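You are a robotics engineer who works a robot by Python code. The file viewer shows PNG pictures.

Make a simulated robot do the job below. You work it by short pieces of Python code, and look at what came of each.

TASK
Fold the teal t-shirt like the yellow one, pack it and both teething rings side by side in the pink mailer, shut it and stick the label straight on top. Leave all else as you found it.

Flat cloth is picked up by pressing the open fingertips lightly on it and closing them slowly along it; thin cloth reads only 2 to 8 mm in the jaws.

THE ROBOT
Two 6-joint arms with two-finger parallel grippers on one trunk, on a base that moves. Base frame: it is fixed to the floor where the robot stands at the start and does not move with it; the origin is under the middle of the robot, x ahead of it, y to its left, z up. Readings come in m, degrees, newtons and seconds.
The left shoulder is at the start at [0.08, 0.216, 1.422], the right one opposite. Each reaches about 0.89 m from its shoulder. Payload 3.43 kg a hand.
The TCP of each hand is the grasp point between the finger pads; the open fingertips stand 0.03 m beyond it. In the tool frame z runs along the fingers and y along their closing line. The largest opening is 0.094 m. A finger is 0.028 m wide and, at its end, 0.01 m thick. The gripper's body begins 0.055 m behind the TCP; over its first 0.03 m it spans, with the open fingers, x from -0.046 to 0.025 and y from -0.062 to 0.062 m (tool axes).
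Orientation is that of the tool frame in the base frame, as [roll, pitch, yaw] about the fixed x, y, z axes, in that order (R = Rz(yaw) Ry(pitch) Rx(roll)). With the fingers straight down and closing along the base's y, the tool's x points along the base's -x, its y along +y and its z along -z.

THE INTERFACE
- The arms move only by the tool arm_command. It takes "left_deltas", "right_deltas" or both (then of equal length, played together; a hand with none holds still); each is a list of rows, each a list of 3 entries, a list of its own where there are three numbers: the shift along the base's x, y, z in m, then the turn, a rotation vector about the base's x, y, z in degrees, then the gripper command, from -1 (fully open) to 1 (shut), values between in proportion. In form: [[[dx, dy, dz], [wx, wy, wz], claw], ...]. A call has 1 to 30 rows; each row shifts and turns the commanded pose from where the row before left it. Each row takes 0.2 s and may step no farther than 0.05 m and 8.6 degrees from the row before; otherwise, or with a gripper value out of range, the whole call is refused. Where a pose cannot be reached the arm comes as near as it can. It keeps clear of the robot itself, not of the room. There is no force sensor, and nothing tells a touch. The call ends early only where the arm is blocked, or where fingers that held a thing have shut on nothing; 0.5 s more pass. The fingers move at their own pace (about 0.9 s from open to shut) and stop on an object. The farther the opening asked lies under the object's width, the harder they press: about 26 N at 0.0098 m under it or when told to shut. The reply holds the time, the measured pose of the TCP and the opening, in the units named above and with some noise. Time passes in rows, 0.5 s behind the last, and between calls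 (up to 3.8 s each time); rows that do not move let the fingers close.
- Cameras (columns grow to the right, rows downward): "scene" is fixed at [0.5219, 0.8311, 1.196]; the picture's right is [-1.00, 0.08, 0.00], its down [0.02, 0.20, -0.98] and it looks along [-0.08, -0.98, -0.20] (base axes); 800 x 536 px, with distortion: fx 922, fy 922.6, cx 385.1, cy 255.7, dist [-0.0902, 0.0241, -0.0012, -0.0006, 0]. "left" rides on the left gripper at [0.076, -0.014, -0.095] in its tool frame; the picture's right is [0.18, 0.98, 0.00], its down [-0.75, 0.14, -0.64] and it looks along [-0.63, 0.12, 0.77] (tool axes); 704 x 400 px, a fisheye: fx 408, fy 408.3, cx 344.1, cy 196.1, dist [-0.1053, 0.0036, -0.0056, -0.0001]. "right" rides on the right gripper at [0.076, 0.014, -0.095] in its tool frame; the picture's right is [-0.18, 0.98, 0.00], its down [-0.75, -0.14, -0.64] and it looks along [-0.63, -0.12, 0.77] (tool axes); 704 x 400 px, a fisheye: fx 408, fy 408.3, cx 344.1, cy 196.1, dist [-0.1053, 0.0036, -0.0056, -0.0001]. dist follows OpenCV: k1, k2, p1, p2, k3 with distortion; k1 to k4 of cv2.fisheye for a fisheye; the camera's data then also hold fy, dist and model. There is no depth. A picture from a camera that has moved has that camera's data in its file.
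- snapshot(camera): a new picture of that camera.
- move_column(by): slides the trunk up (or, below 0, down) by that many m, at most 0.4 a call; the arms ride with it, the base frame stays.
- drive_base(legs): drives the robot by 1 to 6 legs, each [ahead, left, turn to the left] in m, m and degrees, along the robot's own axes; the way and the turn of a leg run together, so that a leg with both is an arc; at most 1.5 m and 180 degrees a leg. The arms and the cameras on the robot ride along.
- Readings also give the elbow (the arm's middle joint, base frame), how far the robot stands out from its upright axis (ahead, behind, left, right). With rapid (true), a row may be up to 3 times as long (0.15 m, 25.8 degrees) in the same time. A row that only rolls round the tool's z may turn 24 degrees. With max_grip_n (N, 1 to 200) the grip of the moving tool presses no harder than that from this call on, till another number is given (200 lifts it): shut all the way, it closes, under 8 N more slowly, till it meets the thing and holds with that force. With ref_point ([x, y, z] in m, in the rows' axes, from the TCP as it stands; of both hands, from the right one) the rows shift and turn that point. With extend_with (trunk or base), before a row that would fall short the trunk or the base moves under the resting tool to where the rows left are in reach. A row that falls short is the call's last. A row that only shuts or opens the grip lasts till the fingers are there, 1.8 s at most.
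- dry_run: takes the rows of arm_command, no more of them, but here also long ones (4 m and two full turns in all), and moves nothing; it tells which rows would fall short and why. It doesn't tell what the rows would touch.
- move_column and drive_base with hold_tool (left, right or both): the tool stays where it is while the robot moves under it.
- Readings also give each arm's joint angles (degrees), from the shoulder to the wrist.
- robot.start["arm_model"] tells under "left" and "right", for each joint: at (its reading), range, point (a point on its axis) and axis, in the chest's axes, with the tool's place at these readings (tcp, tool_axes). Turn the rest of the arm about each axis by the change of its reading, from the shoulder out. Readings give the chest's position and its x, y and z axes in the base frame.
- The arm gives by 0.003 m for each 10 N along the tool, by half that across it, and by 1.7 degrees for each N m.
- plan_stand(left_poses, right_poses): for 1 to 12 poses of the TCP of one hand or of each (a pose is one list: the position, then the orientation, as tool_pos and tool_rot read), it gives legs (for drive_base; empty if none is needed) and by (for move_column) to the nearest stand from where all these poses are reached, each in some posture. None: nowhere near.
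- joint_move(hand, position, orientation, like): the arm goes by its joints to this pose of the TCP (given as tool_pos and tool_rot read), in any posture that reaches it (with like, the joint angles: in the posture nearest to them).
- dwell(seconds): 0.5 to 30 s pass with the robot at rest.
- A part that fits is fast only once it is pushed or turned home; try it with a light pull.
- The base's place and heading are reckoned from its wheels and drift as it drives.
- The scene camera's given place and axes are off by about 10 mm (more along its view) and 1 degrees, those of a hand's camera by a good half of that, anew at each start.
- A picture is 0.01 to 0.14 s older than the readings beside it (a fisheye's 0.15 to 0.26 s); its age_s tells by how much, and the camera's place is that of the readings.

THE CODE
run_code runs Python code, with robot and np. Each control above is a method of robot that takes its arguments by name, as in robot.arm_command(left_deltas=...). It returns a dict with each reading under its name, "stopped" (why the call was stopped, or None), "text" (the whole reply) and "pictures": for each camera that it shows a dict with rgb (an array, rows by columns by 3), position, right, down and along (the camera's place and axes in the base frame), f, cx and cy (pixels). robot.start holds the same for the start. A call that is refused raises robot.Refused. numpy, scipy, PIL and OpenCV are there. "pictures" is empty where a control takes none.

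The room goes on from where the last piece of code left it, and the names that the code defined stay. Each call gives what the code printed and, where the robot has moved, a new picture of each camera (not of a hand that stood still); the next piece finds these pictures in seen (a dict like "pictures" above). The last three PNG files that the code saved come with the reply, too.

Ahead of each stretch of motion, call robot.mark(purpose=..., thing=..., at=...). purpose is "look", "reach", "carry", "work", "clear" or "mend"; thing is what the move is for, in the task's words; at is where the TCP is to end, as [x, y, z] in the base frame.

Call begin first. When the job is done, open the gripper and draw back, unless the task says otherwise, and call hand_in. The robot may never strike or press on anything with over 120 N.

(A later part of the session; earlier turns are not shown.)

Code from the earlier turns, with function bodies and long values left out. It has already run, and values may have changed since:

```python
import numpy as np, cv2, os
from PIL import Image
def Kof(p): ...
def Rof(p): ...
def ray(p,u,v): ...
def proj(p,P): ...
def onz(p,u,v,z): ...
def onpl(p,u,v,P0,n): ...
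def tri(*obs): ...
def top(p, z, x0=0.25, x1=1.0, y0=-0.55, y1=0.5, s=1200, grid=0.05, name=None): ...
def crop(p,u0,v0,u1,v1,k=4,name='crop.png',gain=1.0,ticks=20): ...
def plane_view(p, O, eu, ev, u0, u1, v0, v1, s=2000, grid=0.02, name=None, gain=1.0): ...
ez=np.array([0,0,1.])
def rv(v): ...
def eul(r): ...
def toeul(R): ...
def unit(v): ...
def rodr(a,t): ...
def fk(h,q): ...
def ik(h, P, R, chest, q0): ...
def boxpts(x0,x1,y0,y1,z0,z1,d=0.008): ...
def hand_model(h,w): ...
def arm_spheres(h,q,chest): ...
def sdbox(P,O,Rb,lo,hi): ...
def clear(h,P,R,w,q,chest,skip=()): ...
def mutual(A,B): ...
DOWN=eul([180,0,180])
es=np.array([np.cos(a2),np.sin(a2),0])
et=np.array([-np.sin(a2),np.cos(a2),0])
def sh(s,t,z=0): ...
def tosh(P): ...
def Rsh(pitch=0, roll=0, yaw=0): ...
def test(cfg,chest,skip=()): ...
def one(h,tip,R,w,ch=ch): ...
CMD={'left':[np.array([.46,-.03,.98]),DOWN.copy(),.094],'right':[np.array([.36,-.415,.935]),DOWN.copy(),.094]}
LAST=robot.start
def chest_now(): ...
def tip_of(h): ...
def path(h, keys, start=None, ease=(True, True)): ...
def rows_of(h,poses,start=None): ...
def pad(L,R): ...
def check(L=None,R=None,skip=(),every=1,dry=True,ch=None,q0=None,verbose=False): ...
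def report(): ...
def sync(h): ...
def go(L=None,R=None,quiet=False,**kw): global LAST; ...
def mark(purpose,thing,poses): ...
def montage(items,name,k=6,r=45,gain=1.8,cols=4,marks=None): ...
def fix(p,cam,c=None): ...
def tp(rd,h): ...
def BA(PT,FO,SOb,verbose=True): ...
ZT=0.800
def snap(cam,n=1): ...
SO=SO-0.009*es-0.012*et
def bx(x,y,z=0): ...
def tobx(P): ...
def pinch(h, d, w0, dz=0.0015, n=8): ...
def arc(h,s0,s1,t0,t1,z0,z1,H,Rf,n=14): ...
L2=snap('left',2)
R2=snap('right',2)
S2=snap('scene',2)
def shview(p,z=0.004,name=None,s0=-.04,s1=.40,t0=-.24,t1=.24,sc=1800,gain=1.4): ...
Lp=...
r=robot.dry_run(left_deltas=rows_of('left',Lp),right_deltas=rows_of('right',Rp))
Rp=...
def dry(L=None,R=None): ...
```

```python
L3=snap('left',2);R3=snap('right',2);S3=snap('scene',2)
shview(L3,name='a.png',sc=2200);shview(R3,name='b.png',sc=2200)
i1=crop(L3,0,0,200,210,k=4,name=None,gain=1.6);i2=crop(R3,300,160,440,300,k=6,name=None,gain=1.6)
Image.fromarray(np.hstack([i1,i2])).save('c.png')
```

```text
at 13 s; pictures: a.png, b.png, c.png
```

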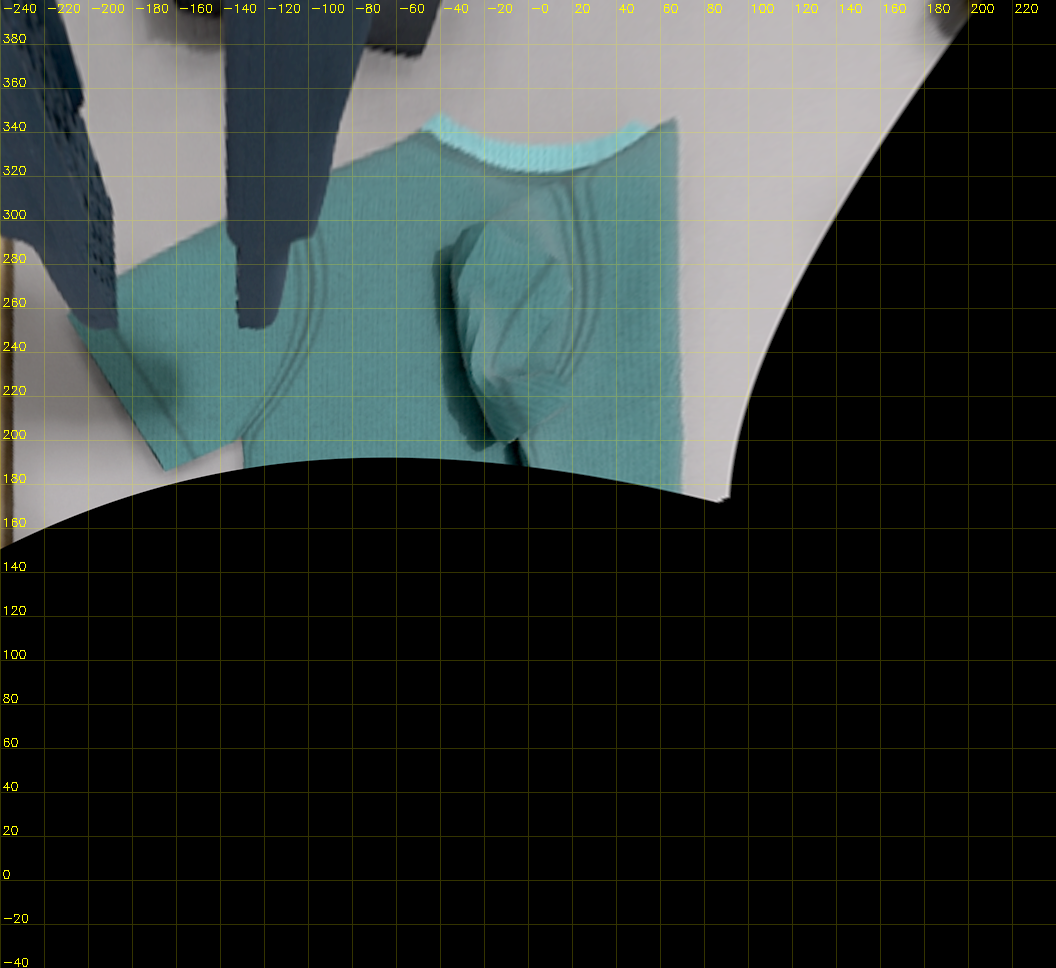

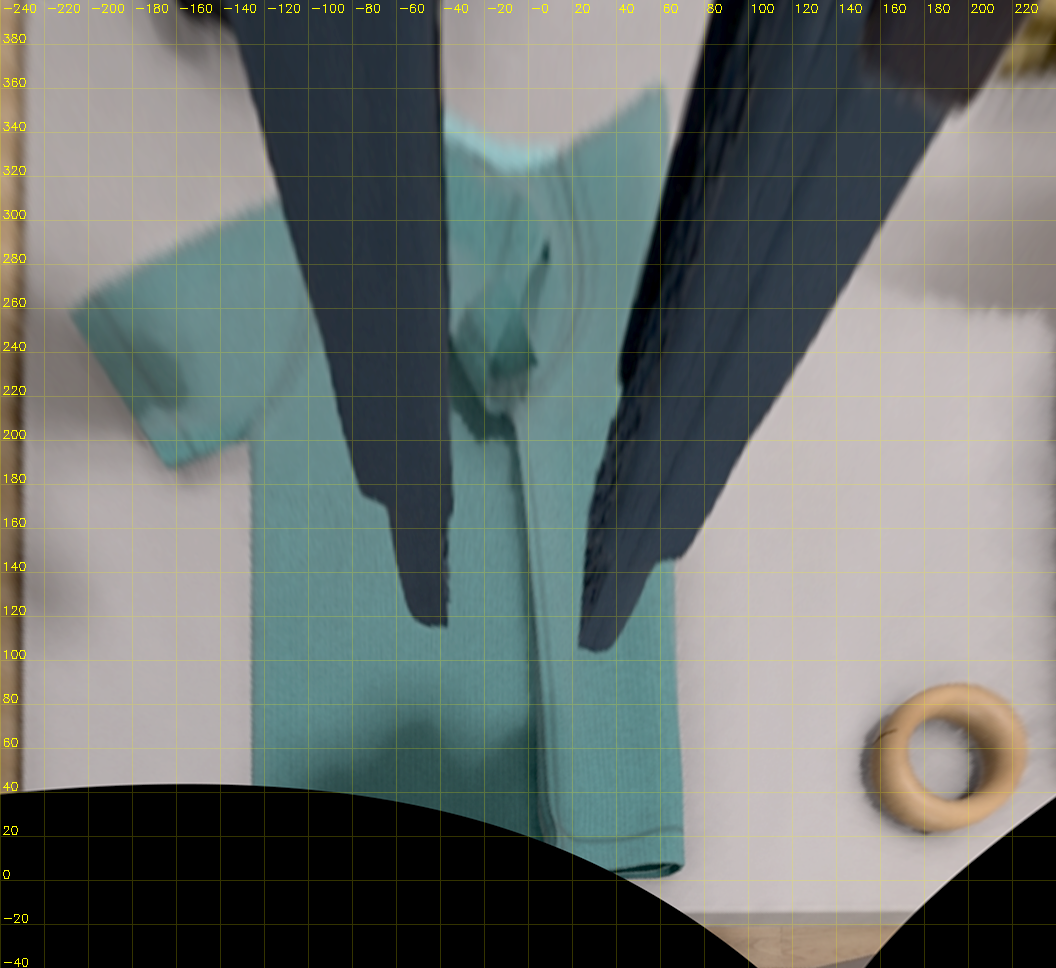

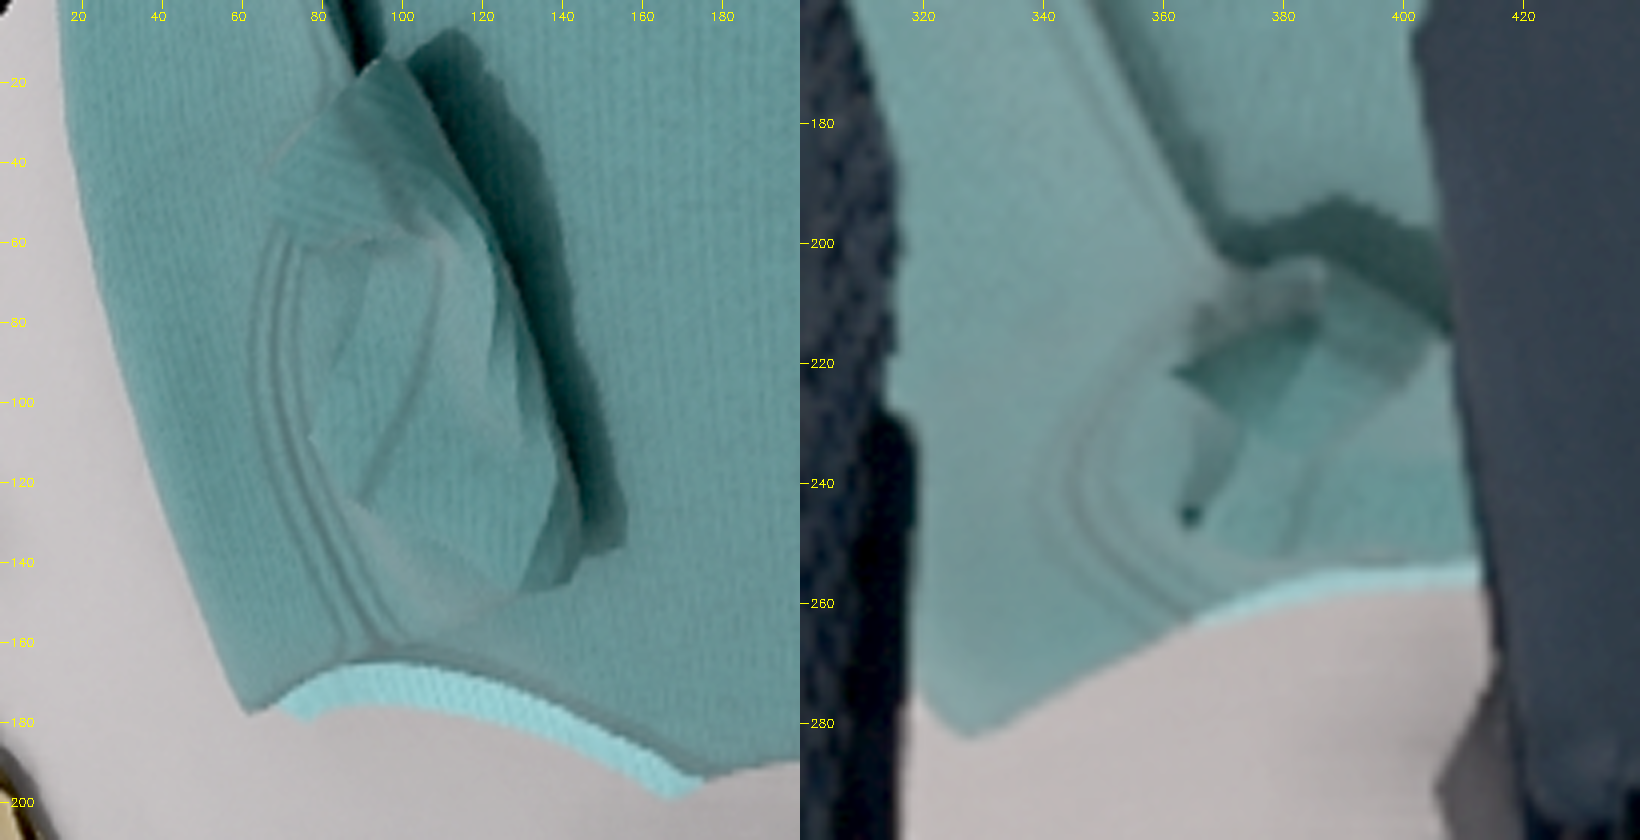

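```python
for n,a_,b_ in(('cuff corner',(66,45),(361.5,221)),('tip',(88,125),(364,246)),('tip2',(77,109),(364,246)),('shoulder fold',(61.5,177.5),(328,282)),('armpit flap',(88,18),(370,203)),('pitL',(313,26),(512,159)),('cuffL',(398,12),(553,142)),('tipL',(440,141),(569,174)),('seam top',(92,160),(367,262))):
    X_,e=tri((L3,*a_),(R3,*b_));print(n,tosh(X_),e)
print('left edge',[tosh(onz(R3,*uv,ZT+.003)) for uv in((541,5),(532,80),(515,150))])
print('table left edge',[tosh(onz(L3,*uv,ZT)) for uv in((550,3),(500,120),(378,322))])
print('printer',[onz(L3,*uv,ZT).round(3) for uv in((182,223),(320,260))])
print('label corner',tri((L3,281,318),(S3,126,513)),tri((L3,299,321),(S3,126,513)))
crop(L3,150,210,340,360,k=6,name='a.png',gain=1.8)
```

```text
cuff corner [ 0.2094 -0.0038  0.0175] [0.001, 0.001]
tip [ 0.2778 -0.0087  0.0081] [0.0007, 0.0007]
tip2 [ 0.2574 -0.0078  0.0166] [0.0002, 0.0002]
shoulder fold [ 0.3349 -0.0564  0.0123] [0.0005, 0.0005]
armpit flap [0.1992 0.0069 0.0083] [0.0007, 0.0007]
pitL [0.2024 0.1301 0.0022] [0.0005, 0.0005]
cuffL [0.1849 0.1653 0.0072] [0.0006, 0.0006]
tipL [0.2551 0.2085 0.0057] [0.0004, 0.0004]
seam top [ 0.3055 -0.0105  0.0135] [0.0006, 0.0006]
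left edge [array([0.0479, 0.1265, 0.003 ]), array([0.1101, 0.1295, 0.003 ]), array([0.189 , 0.1296, 0.003 ])]
table left edge [array([0.1563, 0.2371, 0.    ]), array([0.2351, 0.24  , 0.    ]), array([0.5229, 0.2414, 0.    ])]
printer [array([0.689, 0.169, 0.8  ]), array([0.699, 0.286, 0.8  ])]
label corner (array([0.6418, 0.2493, 0.8922]), [0.0115, 0.0115]) (array([0.6389, 0.2589, 0.8952]), [0.0134, 0.0134])
at 13 s; pictures: a.png
```

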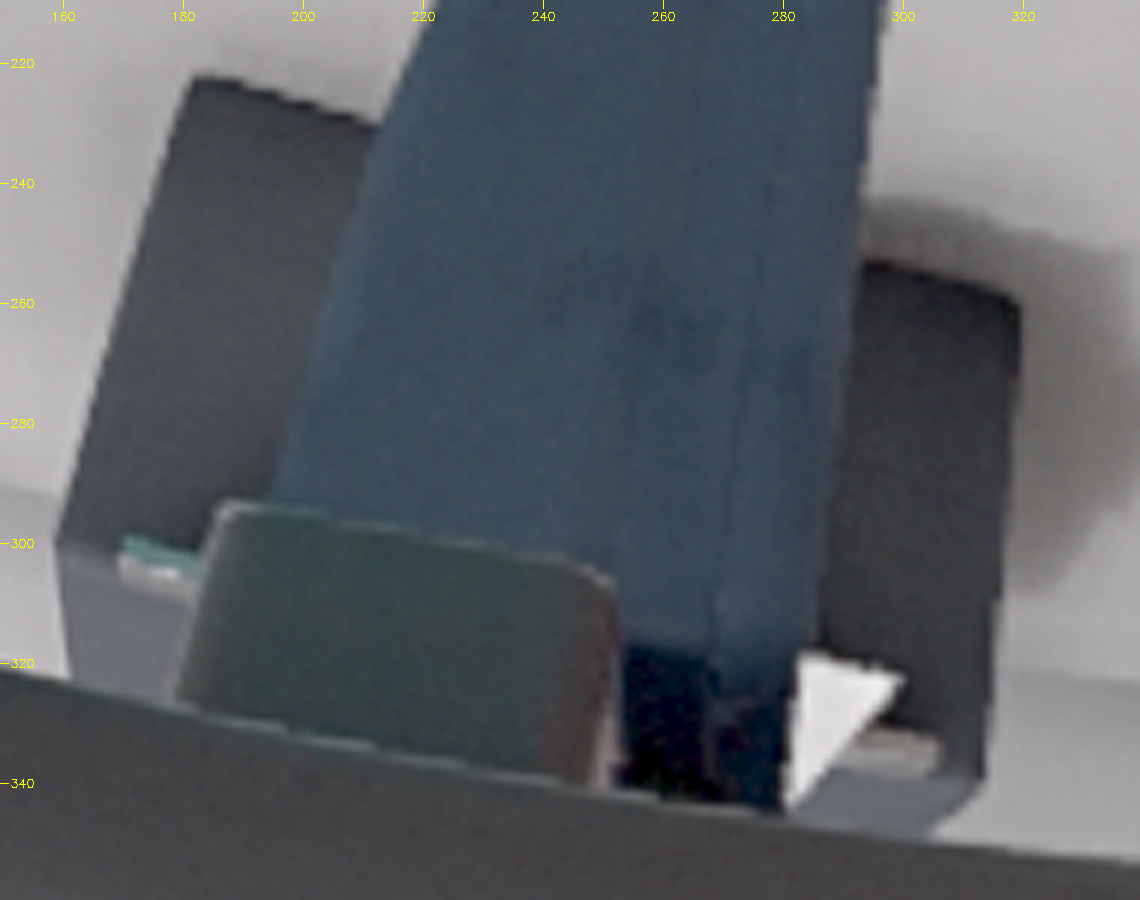

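```python
def Ry(yaw,pitch=0,roll=0):
    # yaw first, then roll and pitch about the yawed axes
    return rv([0,0,6.3+yaw])@rv([roll,0,0])@rv([0,-pitch,0])@DOWN
Q0={h:LAST[h+'_joint angles'] for h in CMD}
n_=np.array([-np.sin(np.radians(31.5)),np.cos(np.radians(31.5))]);m_=np.array([n_[1],-n_[0]])
cuffmid=np.array([.222,.189]);c0=cuffmid-n_*(.007+.016)+m_*.008
print(c0)
for cz in(1.36,1.33,1.30):
    ch=(0,0,cz,0);print(cz)
    test({'right':(sh(.245,.09,.017),Rsh(8,15),.05),'left':(sh(.028,.106,.06),Rsh(20),.03)},ch)
    test({'right':(sh(*c0,.007),Ry(31.5,22),.032),'left':(sh(.028,.106,.007),Rsh(20),.03)},ch)
    test({'right':(sh(.245,.066,.07),Ry(0,15,25),.0),'left':(sh(.028,.066,.03),Rsh(20,8),.0)},ch)
    test({'right':(sh(.245,-.03,.025),Ry(-31.5,10,45),.0),'left':(sh(.028,.035,.018),Rsh(20,14),.0)},ch)
```

```text
[0.24083859 0.17356926]
1.36
  right [-38.  37.   0.  50.   9. -73.  32.] err 0.0000 mar 42 table 0.08  left [-12. -28.   0. 135.  -6. -88.  17.] err 0.0000 mar 12 table 0.132  mutual 0.091
  right [-49.  46.   0.  31.  -5. -55.  13.] err 0.0000 mar 29 table 0.076  left [-12. -29.   0. 126.  -6. -78.  18.] err 0.0000 mar 21 table 0.079  mutual 0.055
  right [-34.  26.   0.  76.  14. -76.  31.] err 0.0000 mar 39 table 0.114  left [-31. -23.   0. 126. -18. -91.  33.] err 0.0000 mar 21 table 0.093  mutual 0.086
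  right [-23.   8.   0.  85.  24. -53.  45.] err 0.0000 mar 62 table 0.04  left [-41. -18.   0. 119. -24. -97.  41.] err 0.0000 mar 18 table 0.074  mutual 0.064
1.33
  right [-38.  36.   0.  57.   8. -79.  32.] err 0.0000 mar 36 table 0.08  left [-12. -27.   0. 140.  -6. -94.  17.] err 0.0000 mar 7 table 0.132  mutual 0.087
  right [-49.  43.   0.  43.  -5. -64.  12.] err 0.0000 mar 41 table 0.076  left [-12. -29.   0. 132.  -6. -83.  18.] err 0.0000 mar 15 table 0.079  mutual 0.05
  right [-34.  26.   0.  80.  14. -81.  32.] err 0.0000 mar 34 table 0.114  left [-31. -23.   0. 131. -18. -97.  31.] err 0.0000 mar 16 table 0.093  mutual 0.079
  right [-23.   8.   0.  90.  23. -58.  48.] err 0.0000 mar 57 table 0.04  left [ -41.  -17.    0.  124.  -24. -102.   38.] err 0.0000 mar 13 table 0.074  mutual 0.064
1.3
  right [-38.  36.   0.  63.   8. -84.  33.] err 0.0000 mar 31 table 0.08  left [ -12.  -25.    0.  145.   -6. -100.   16.] err 0.0000 mar 2 table 0.132  mutual 0.084
  right [-49.  41.   0.  50.  -4. -70.  12.] err 0.0000 mar 45 table 0.076  left [-12. -28.   0. 136.  -6. -89.  17.] err 0.0000 mar 11 table 0.079  mutual 0.046
  right [-34.  27.   0.  84.  14. -86.  33.] err 0.0000 mar 29 table 0.114  left [ -31.  -21.    0.  136.  -19. -102.   30.] err 0.0000 mar 11 table 0.093  mutual 0.071
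  right [-23.   9.   0.  95.  22. -63.  50.] err 0.0000 mar 52 table 0.04  left [ -41.  -16.    0.  129.  -25. -107.   36.] err 0.0000 mar 8 table 0.074  mutual 0.064
at 13 s; pictures: none, as the robot has not moved
```

```python
Lp=path('left',[(5,sh(.10,.145,.085),Rsh(16),.03),(9,sh(.026,.106,.088),Rsh(20),.03)])
Rp=path('right',[(4,sh(.13,-.01,.085),Rsh(14,12),.05),(9,sh(.245,.008,.092),Rsh(8,15),.07)])
check(Lp,Rp,dry=False,every=2)
def column(by,**kw):
    global LAST
    LAST=robot.move_column(by=by,**kw)
    ht=kw.get('hold_tool')
    for h in CMD:
        if ht not in(h,'both'): sync(h)
    report()
if dry(Lp,Rp):
    mark('reach','teal t-shirt',Rp);go(Lp,Rp)
    robot.mark(purpose='reach',thing='teal t-shirt',at=[float(x) for x in CMD['right'][0]-0.06*ez]);column(-0.06)
```

```text
left max step 0.027 m 1.4 deg 9 rows
right max step 0.029 m 2.2 deg 9 rows
{'left': {'err': (0.0, 8), 'mar': (17, 8), 'clr': (0.155, 'table', 0)}, 'right': {'err': (0.0, 8), 'mar': (29, 4), 'clr': (0.105, 'wingL2', 6)}} mutual (0.058, 2) end q {'left': [-12.0, -30.0, 0.0, 130.0, -6.0, -81.0, 18.0], 'right': [-31.0, 28.0, 0.0, 68.0, 10.0, -82.0, 25.0]}
DRY: every row is in reach
left tip [0.3283 0.1891 0.8883] err mm [-0.2  0.3  0.3] deg [-0.1  0.2  0.2] w 0.0309 q [-11.8, -29.5, 0.0, 130.1, -6.1, -81.7, 18.2]
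right tip [0.5582 0.1159 0.8932] err mm [1.1 0.5 1.2] deg [-0.   0.  -0.4] w 0.0697 q [-30.7, 28.5, 0.0, 67.7, 10.1, -82.6, 25.7]
t 14.9 chest [0.0003, 0.0005, 1.4213] stopped None
left tip [0.3286 0.1889 0.8285] err mm [0. 0. 0.] deg [0. 0. 0.] w 0.0309 q [-11.7, -29.5, 0.0, 130.1, -5.9, -81.7, 18.0]
right tip [0.5579 0.1155 0.8336] err mm [0. 0. 0.] deg [0. 0. 0.] w 0.0697 q [-30.7, 28.4, 0.0, 68.0, 10.0, -82.6, 25.8]
t 16.2 chest [0.0001, 0.0001, 1.3614] stopped None
at 16 s; pictures: scene, right, left
```

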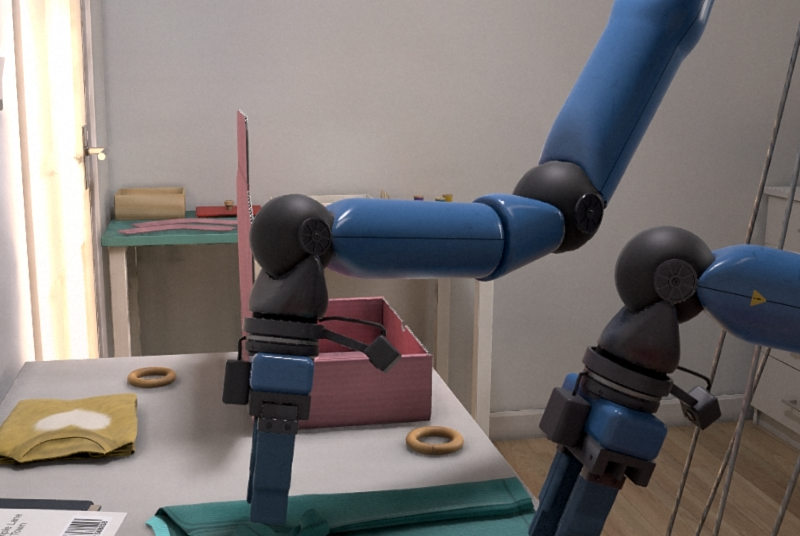

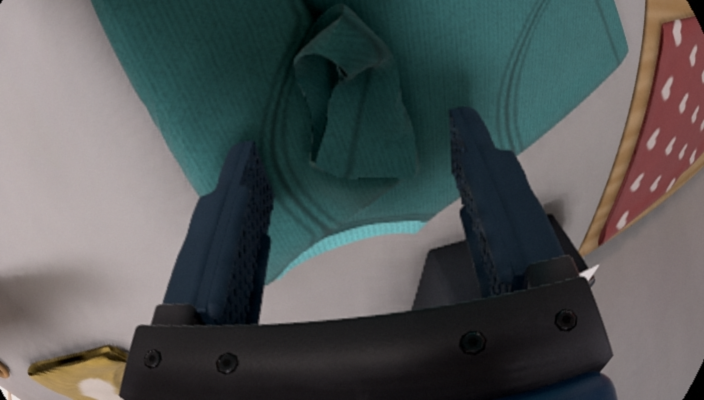

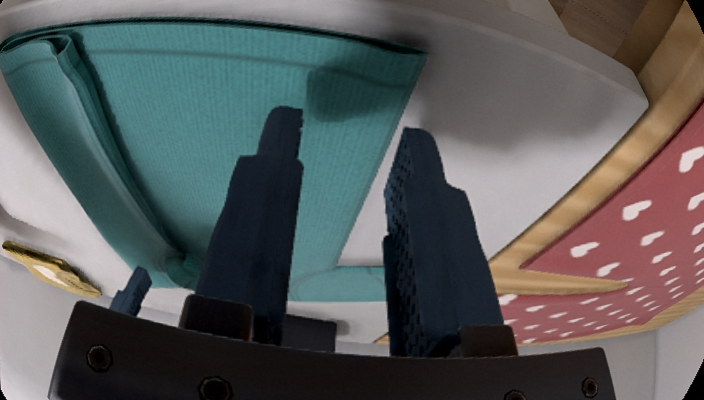

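```python
L4=snap('left',3);R4=snap('right',2)
crop(L4,0,0,240,300,k=4,name='a.png',gain=1.5)
shview(L4,name='b.png',sc=3500,s1=.2,t0=-.1,t1=.18)
shview(R4,z=.012,name='c.png',sc=3500,s0=.16,s1=.38,t0=-.1,t1=.22,gain=1.7)
print('hemL',tosh(onz(L4,424,51,ZT+.002)),tosh(onz(L4,337,265,ZT+.002)))
print('tipL',tosh(tri((L3,440,141),(R4,627,53))[0]))
```

```text
hemL [-0.0011  0.1259  0.002 ] [0.2004 0.1289 0.002 ]
tipL [0.2585 0.2104 0.0022]
at 16 s; pictures: a.png, b.png, c.png
```

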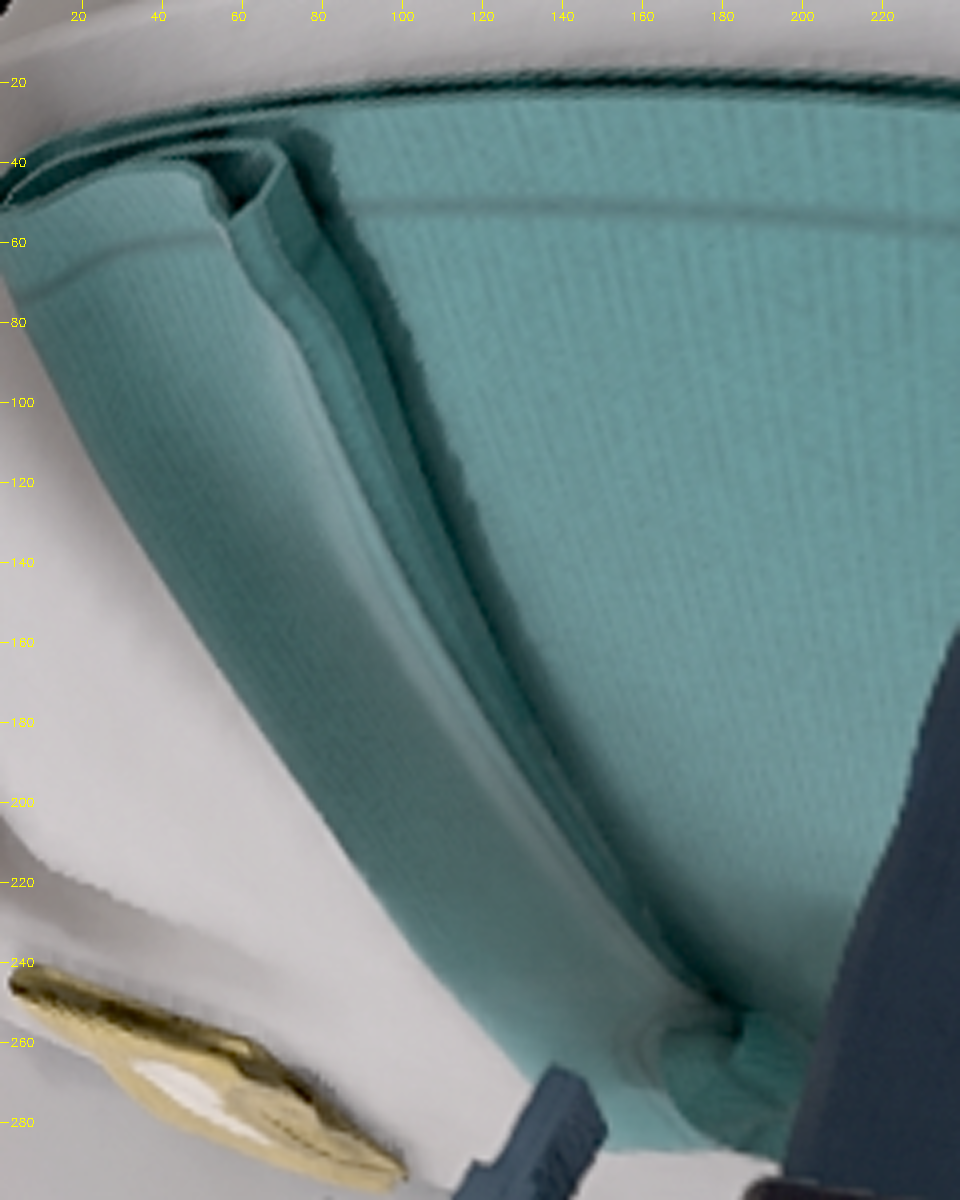

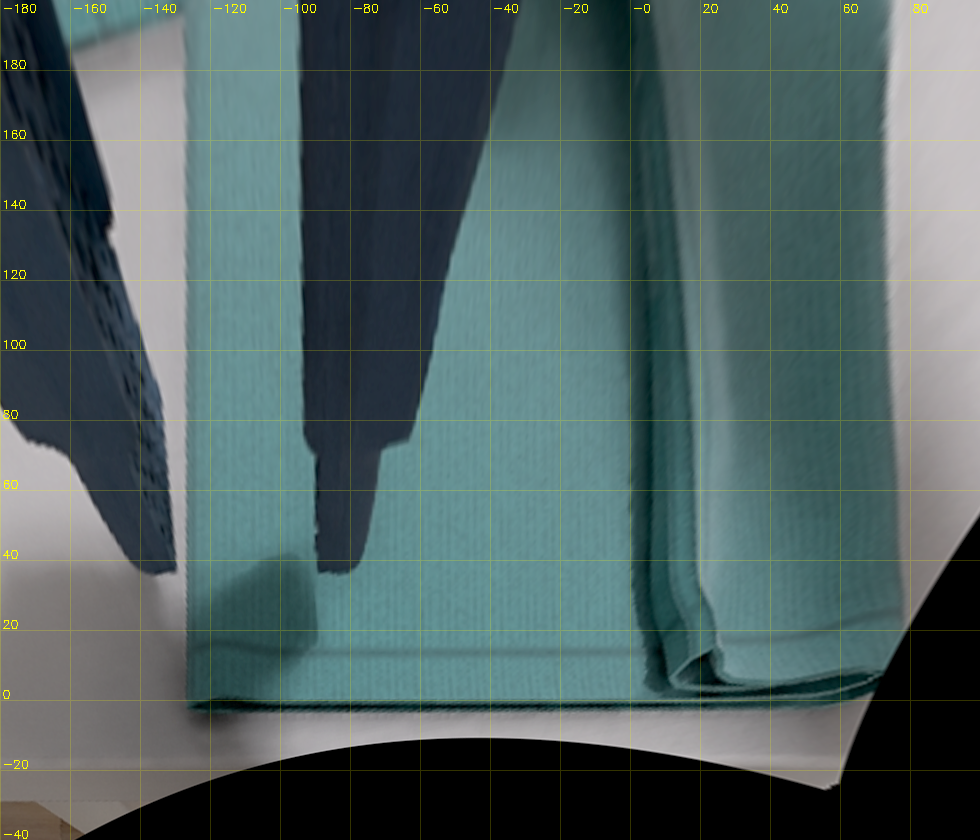

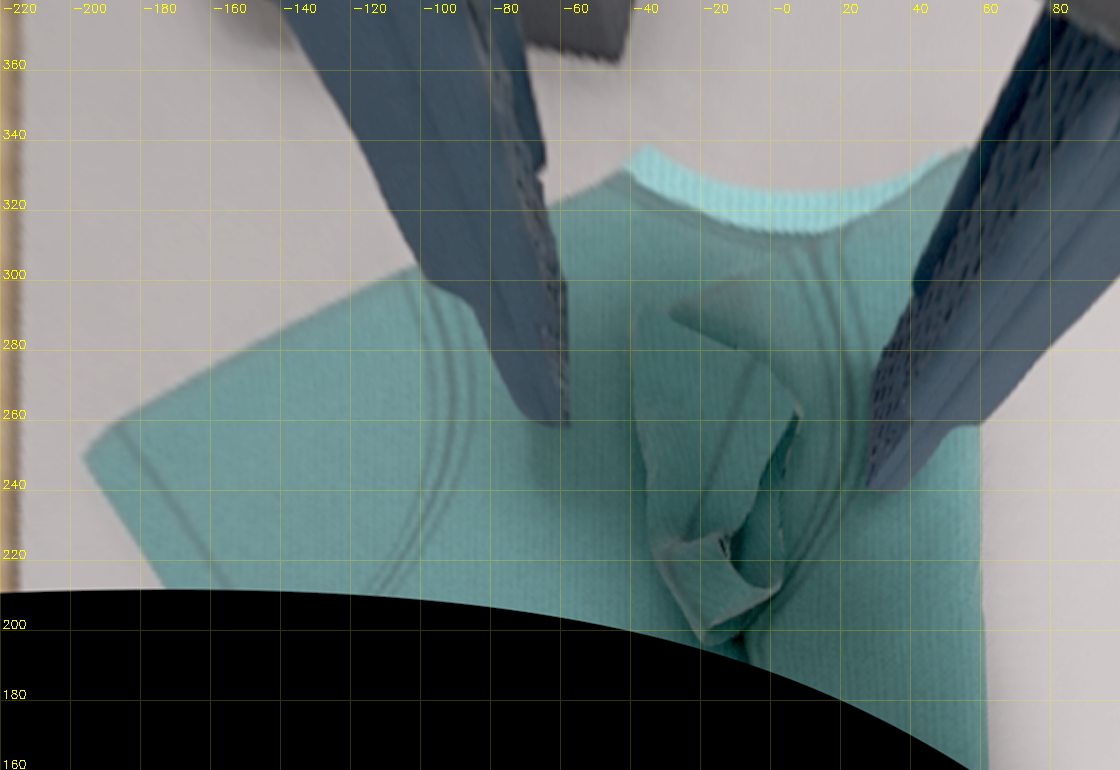

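```python
Rc=Ry(31.5,22)
Rp=path('right',[(2,sh(.243,.012,.0212),Rsh(8,15),.07),(6,sh(.243,.06,.0205),None,.07),(10,sh(.245,.112,.0195),None,.07),(13,sh(.244,.155,.04),Ry(16,15,7),.045),(16,sh(c0[0],c0[1],.022),Rc,.032)])
check(None,Rp,dry=False,every=2)
if dry(None,Rp):
    mark('work','teal t-shirt',Rp);go(None,Rp)
L5=snap('left',2);R5=snap('right',2);S5=snap('scene',2)
crop(L5,60,180,420,330,k=4,name='a.png',gain=1.5)
```

```text
right max step 0.020 m 7.4 deg 16 rows
{'left': {'err': (0.0, 15), 'mar': (17, 0), 'clr': (0.1, 'table', 0)}, 'right': {'err': (0.0, 15), 'mar': (34, 0), 'clr': (0.083, 'table', 6)}} mutual (0.052, 15) end q {'left': [-12.0, -29.0, 0.0, 130.0, -6.0, -82.0, 18.0], 'right': [-49.0, 44.0, 0.0, 37.0, -5.0, -59.0, 13.0]}
DRY: every row is in reach
left tip [0.3287 0.1889 0.8283] err mm [ 0.1  0.  -0.2] deg [-0.   0.1 -0. ] w 0.0309 q [-11.6, -29.4, 0.0, 130.0, -5.9, -81.8, 18.0]
right tip [0.5333 0.2792 0.8202] err mm [-1.3 -0.2 -1.7] deg [-0.3  0.2  0.2] w 0.0325 q [-48.9, 44.0, 0.0, 36.8, -4.8, -59.6, 12.6]
t 19.8 chest [-0.0, 0.0001, 1.3614] stopped None
at 20 s; pictures: scene, right, a.png
```

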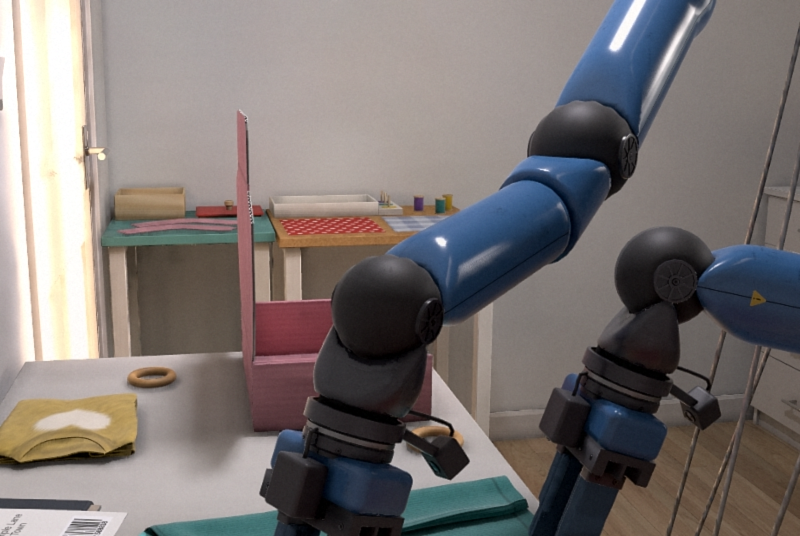

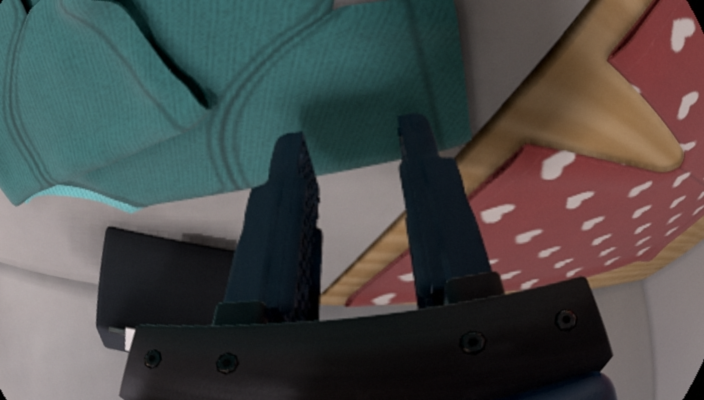

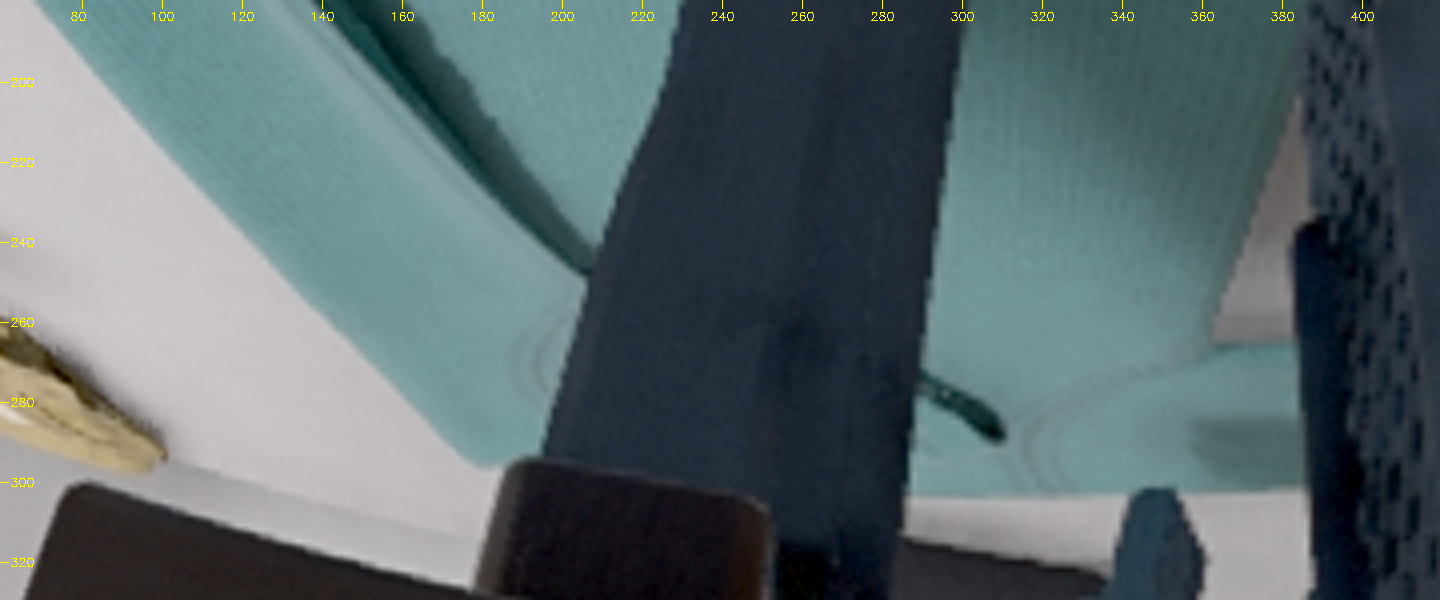

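```python
shview(R5,z=.005,name='a.png',sc=2600,s0=.1,s1=.4,t0=-.1,t1=.28,gain=1.7)
shview(L5,z=.004,name='b.png',sc=2200,s0=-.03,s1=.4,t0=-.1,t1=.28,gain=1.5)
shview(S5,z=.008,name='c.png',sc=2200,s0=-.03,s1=.4,t0=-.15,t1=.1,gain=1.5)
Image.fromarray(L5['rgb']).save('d.png') if 0 else None
```

```text
at 20 s; pictures: a.png, b.png, c.png
```

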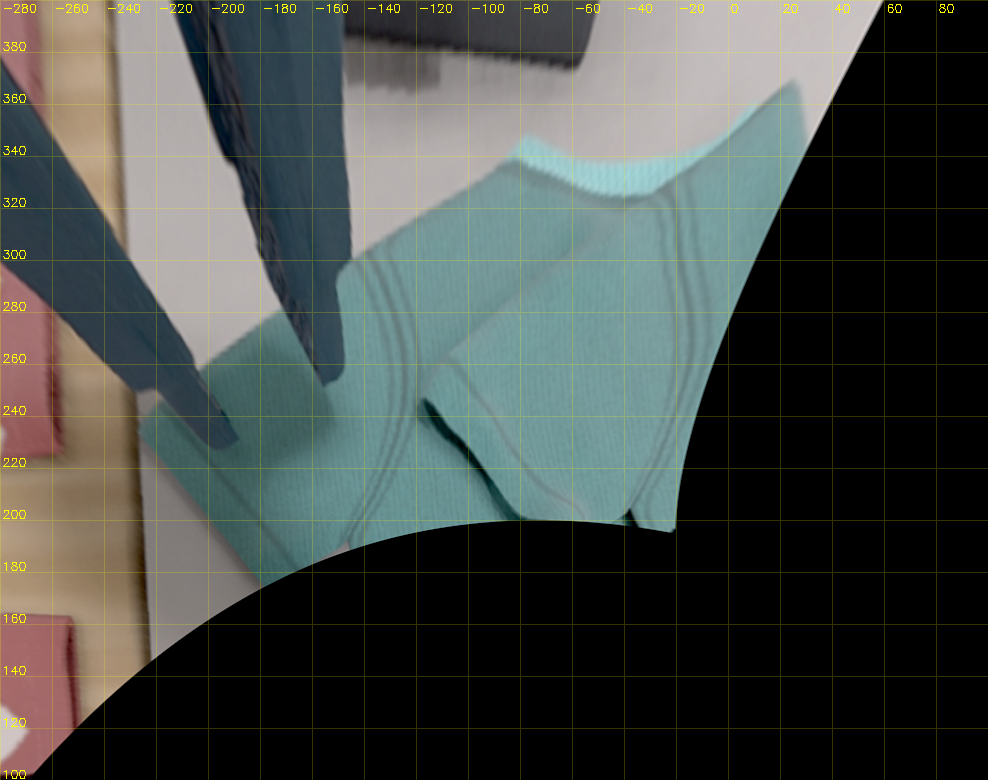

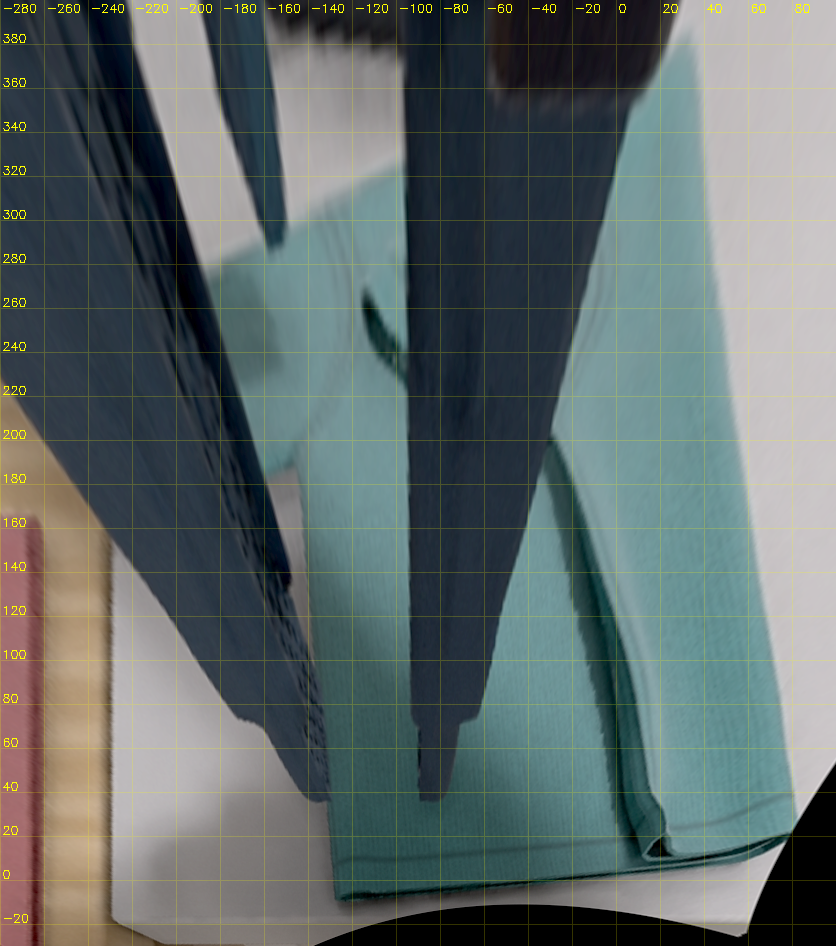

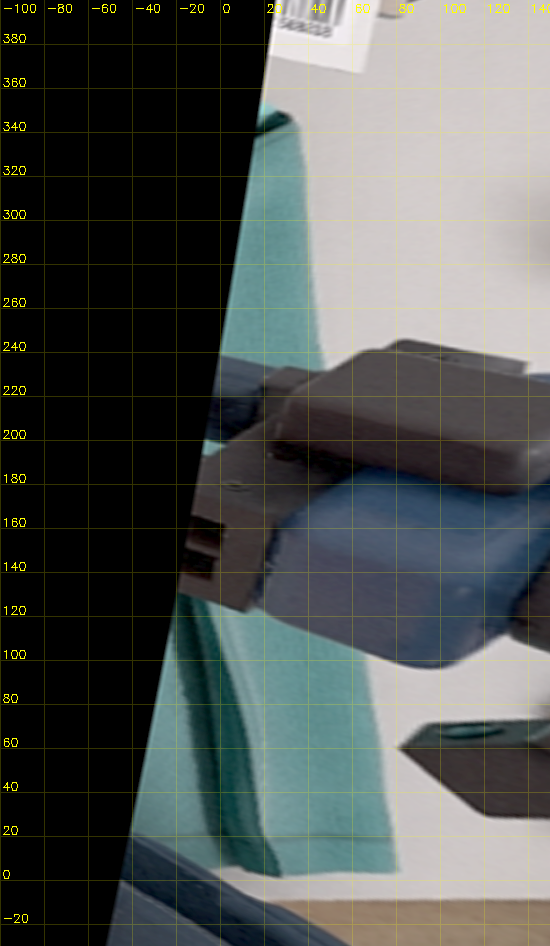

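```python
def set_shirt(O,ang):
    global SO,es,et,ASH
    SO=np.array(O,float);SO[2]=ZT;ASH=ang;a=np.radians(ang);es=np.array([np.cos(a),np.sin(a),0]);et=np.array([-np.sin(a),np.cos(a),0])
def Rsh(pitch=0,roll=0,yaw=0): return rv([0,0,ASH])@rv([roll,0,0])@rv([0,0,yaw])@rv([0,-pitch,0])@DOWN
def Ry(yaw,pitch=0,roll=0): return rv([0,0,ASH+yaw])@rv([roll,0,0])@rv([0,-pitch,0])@DOWN
set_shirt(sh(.005,-.004),12.4)
print('tip',tosh(onz(R5,471,145,ZT+.003)),'cuff',tosh(onz(R5,458,2,ZT+.004)),'pit',tosh(onz(R5,333,8,ZT+.003)),tosh(onz(L5,363,265,ZT+.003)),'neck',tosh(onz(R5,134,212,ZT+.003)))
m=(L5['rgb'][...,1].astype(int)-L5['rgb'][...,0]>15)
for v in(50,60,80,110,140):
    us=np.where(m[v,300:470])[0]; 
    if len(us): print(v,300+us.max(),tosh(onz(L5,300+us.max(),v,ZT+.002)))
print('tips now',tosh(tip_of('left')),tosh(tip_of('right')))
Image.fromarray(L5['rgb']).save('a.png')
```

```text
tip [0.2584 0.2098 0.003 ] cuff [0.1887 0.1659 0.004 ] pit [0.2029 0.1303 0.003 ] [0.2    0.1299 0.003 ] neck [0.3524 0.0461 0.003 ]
50 432 [0.0065 0.1323 0.002 ]
60 429 [0.0112 0.1322 0.002 ]
80 422 [0.021  0.1318 0.002 ]
110 413 [0.0373 0.1316 0.002 ]
140 398 [0.0566 0.1291 0.002 ]
tips now [0.0326 0.1073 0.0285] [0.2534 0.1515 0.022 ]
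at 20 s; pictures: a.png
```

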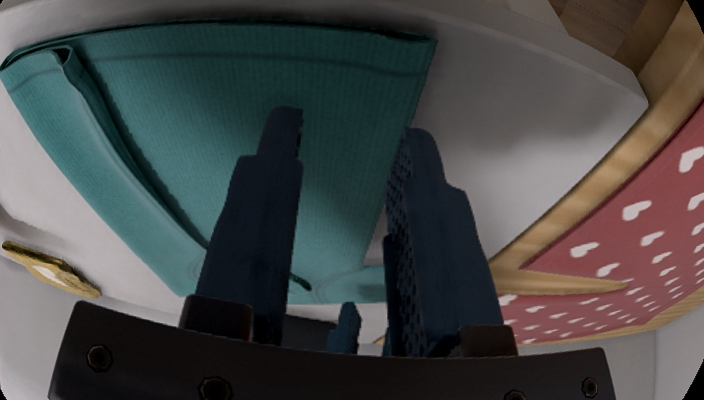

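```python
Rc=Ry(31.5,22);nn=n_[0]*es+n_[1]*et
Lp=path('left',[(3,sh(.027,.1105,.014),Rsh(20),.030),(5,sh(.027,.1105,.005),None,.030)])
Rp=path('right',[(3,sh(c0[0],c0[1],.015),Rc,.032),(5,sh(c0[0],c0[1],.0054),None,.032)])
def pinch(h,d,w0,dz=0.0,n=8,start=None):
    P,R,w=start if start is not None else CMD[h];out=[]
    for i in range(1,n+3):
        ww=max(0,w0*(1-i/n));sh_=min(w0-0.004,w0*max(0,i-1)/n)/2
        out.append((P+d*sh_+ez*dz,R,ww))
    return out
Lq=pinch('left',-et,.030,start=Lp[-1],n=7);Rq=pinch('right',-nn,.032,start=Rp[-1],n=7)
check(Lp+Lq,Rp+Rq,dry=False,every=3)
if dry(Lp+Lq,Rp+Rq):
    mark('reach','teal t-shirt',Rq);go(Lp+[Lp[-1]]+Lq,Rp+[Rp[-1]]+Rq)
```

```text
left max step 0.006 m 2.7 deg 14 rows
right max step 0.011 m 2.7 deg 14 rows
{'left': {'err': (0.0, 13), 'mar': (17, 0), 'clr': (0.077, 'table', 6)}, 'right': {'err': (0.0, 13), 'mar': (26, 6), 'clr': (0.075, 'table', 6)}} mutual (0.046, 3) end q {'left': [-18.0, -29.0, 0.0, 126.0, -10.0, -79.0, 31.0], 'right': [-49.0, 46.0, 0.0, 29.0, -2.0, -54.0, 6.0]}
DRY: every row is in reach
left tip [0.3243 0.1786 0.8069] err mm [-1.1  0.2  1.8] deg [ 0.4 -0.4  0.1] w 0.0042 q [-18.7, -29.4, 0.0, 125.9, -10.9, -79.2, 31.6]
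right tip [0.5263 0.2904 0.8075] err mm [-1.1  1.9  2.1] deg [ 0.3 -0.1  0.5] w 0.0034 q [-49.1, 46.1, 0.0, 29.9, -1.9, -53.9, 5.6]
t 23.4 chest [-0.0011, -0.0001, 1.3614] stopped None
at 23 s; pictures: scene, right, left
```

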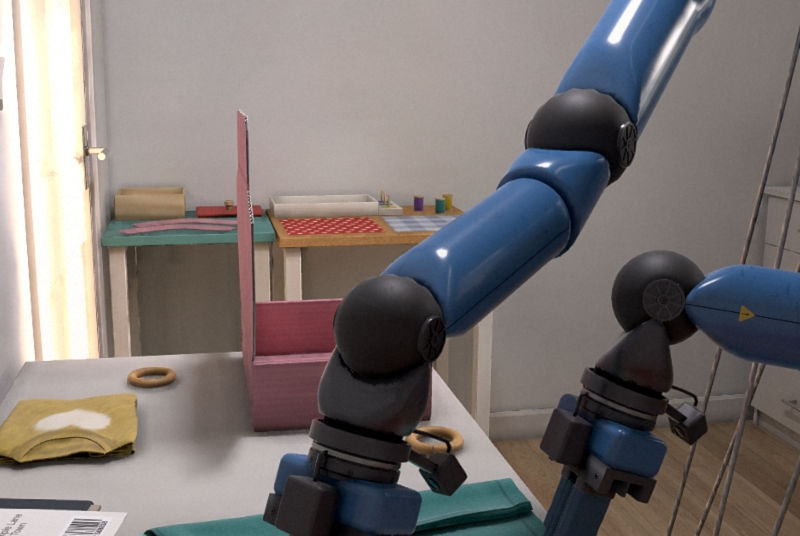

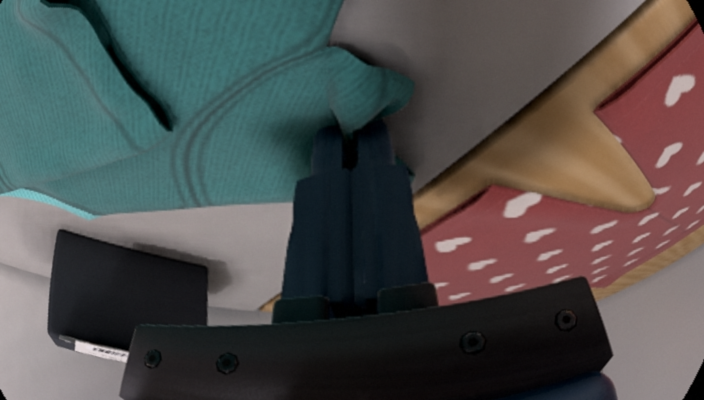

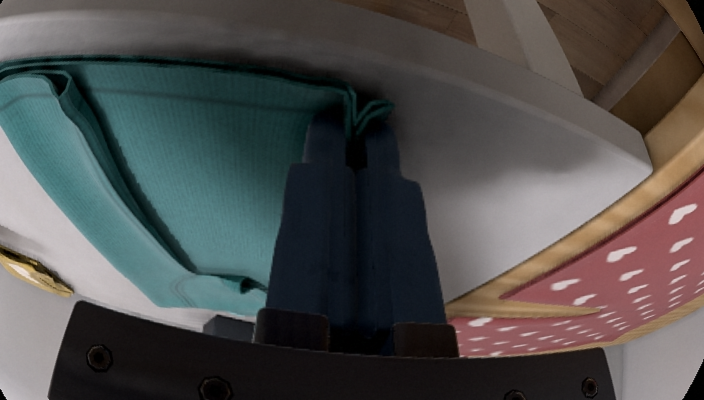

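```python
a_=tosh(tip_of('right'));b_=tosh(tip_of('left'));print(a_,b_)
Rp=arc('right',a_[0],.250,a_[1],-.026,.0075,.027,.055,lambda u:Ry(31.5-58*u,22-14*u,50*u),n=18)
Lp=arc('left',b_[0],.027,b_[1],.037,.007,.017,.02,lambda u:Rsh(20,14*u),n=18)
check(Lp,Rp,dry=False,every=3)
if dry(Lp,Rp):
    mark('work','teal t-shirt',Rp);go(Lp,Rp)
    L6=snap('left',2);R6=snap('right',2);S6=snap('scene',2)
    shview(L6,z=.006,name='a.png',sc=2200,s0=-.03,s1=.4,t0=-.14,t1=.14,gain=1.5)
    shview(R6,z=.008,name='b.png',sc=2200,s0=-.03,s1=.4,t0=-.14,t1=.14,gain=1.5)
```

```text
[0.2482 0.1616 0.0054] [0.027  0.0975 0.005 ]
left max step 0.007 m 1.0 deg 18 rows
right max step 0.020 m 5.4 deg 18 rows
{'left': {'err': (0.0, 17), 'mar': (16, 15), 'clr': (0.072, 'table', 17)}, 'right': {'err': (0.0, 17), 'mar': (30, 0), 'clr': (0.034, 'table', 17)}} mutual (0.045, 0) end q {'left': [-41.0, -16.0, 0.0, 118.0, -25.0, -99.0, 46.0], 'right': [-21.0, 15.0, 0.0, 74.0, 41.0, -56.0, 25.0]}
DRY: every row is in reach
left tip [0.3385 0.1186 0.8173] err mm [ 0.2 -0.4  0.2] deg [-0.  -0.2 -0.1] w 0.0042 q [-41.1, -16.2, 0.0, 117.9, -24.7, -99.4, 46.4]
right tip [0.5687 0.1055 0.8257] err mm [-0.8  0.1 -1.2] deg [-0.2 -0.1  0.1] w 0.0034 q [-20.7, 14.3, 0.0, 74.5, 40.8, -56.0, 25.0]
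t 27.5 chest [0.0002, 0.0001, 1.3613] stopped None
at 28 s; pictures: scene, right, left, a.png, b.png
```

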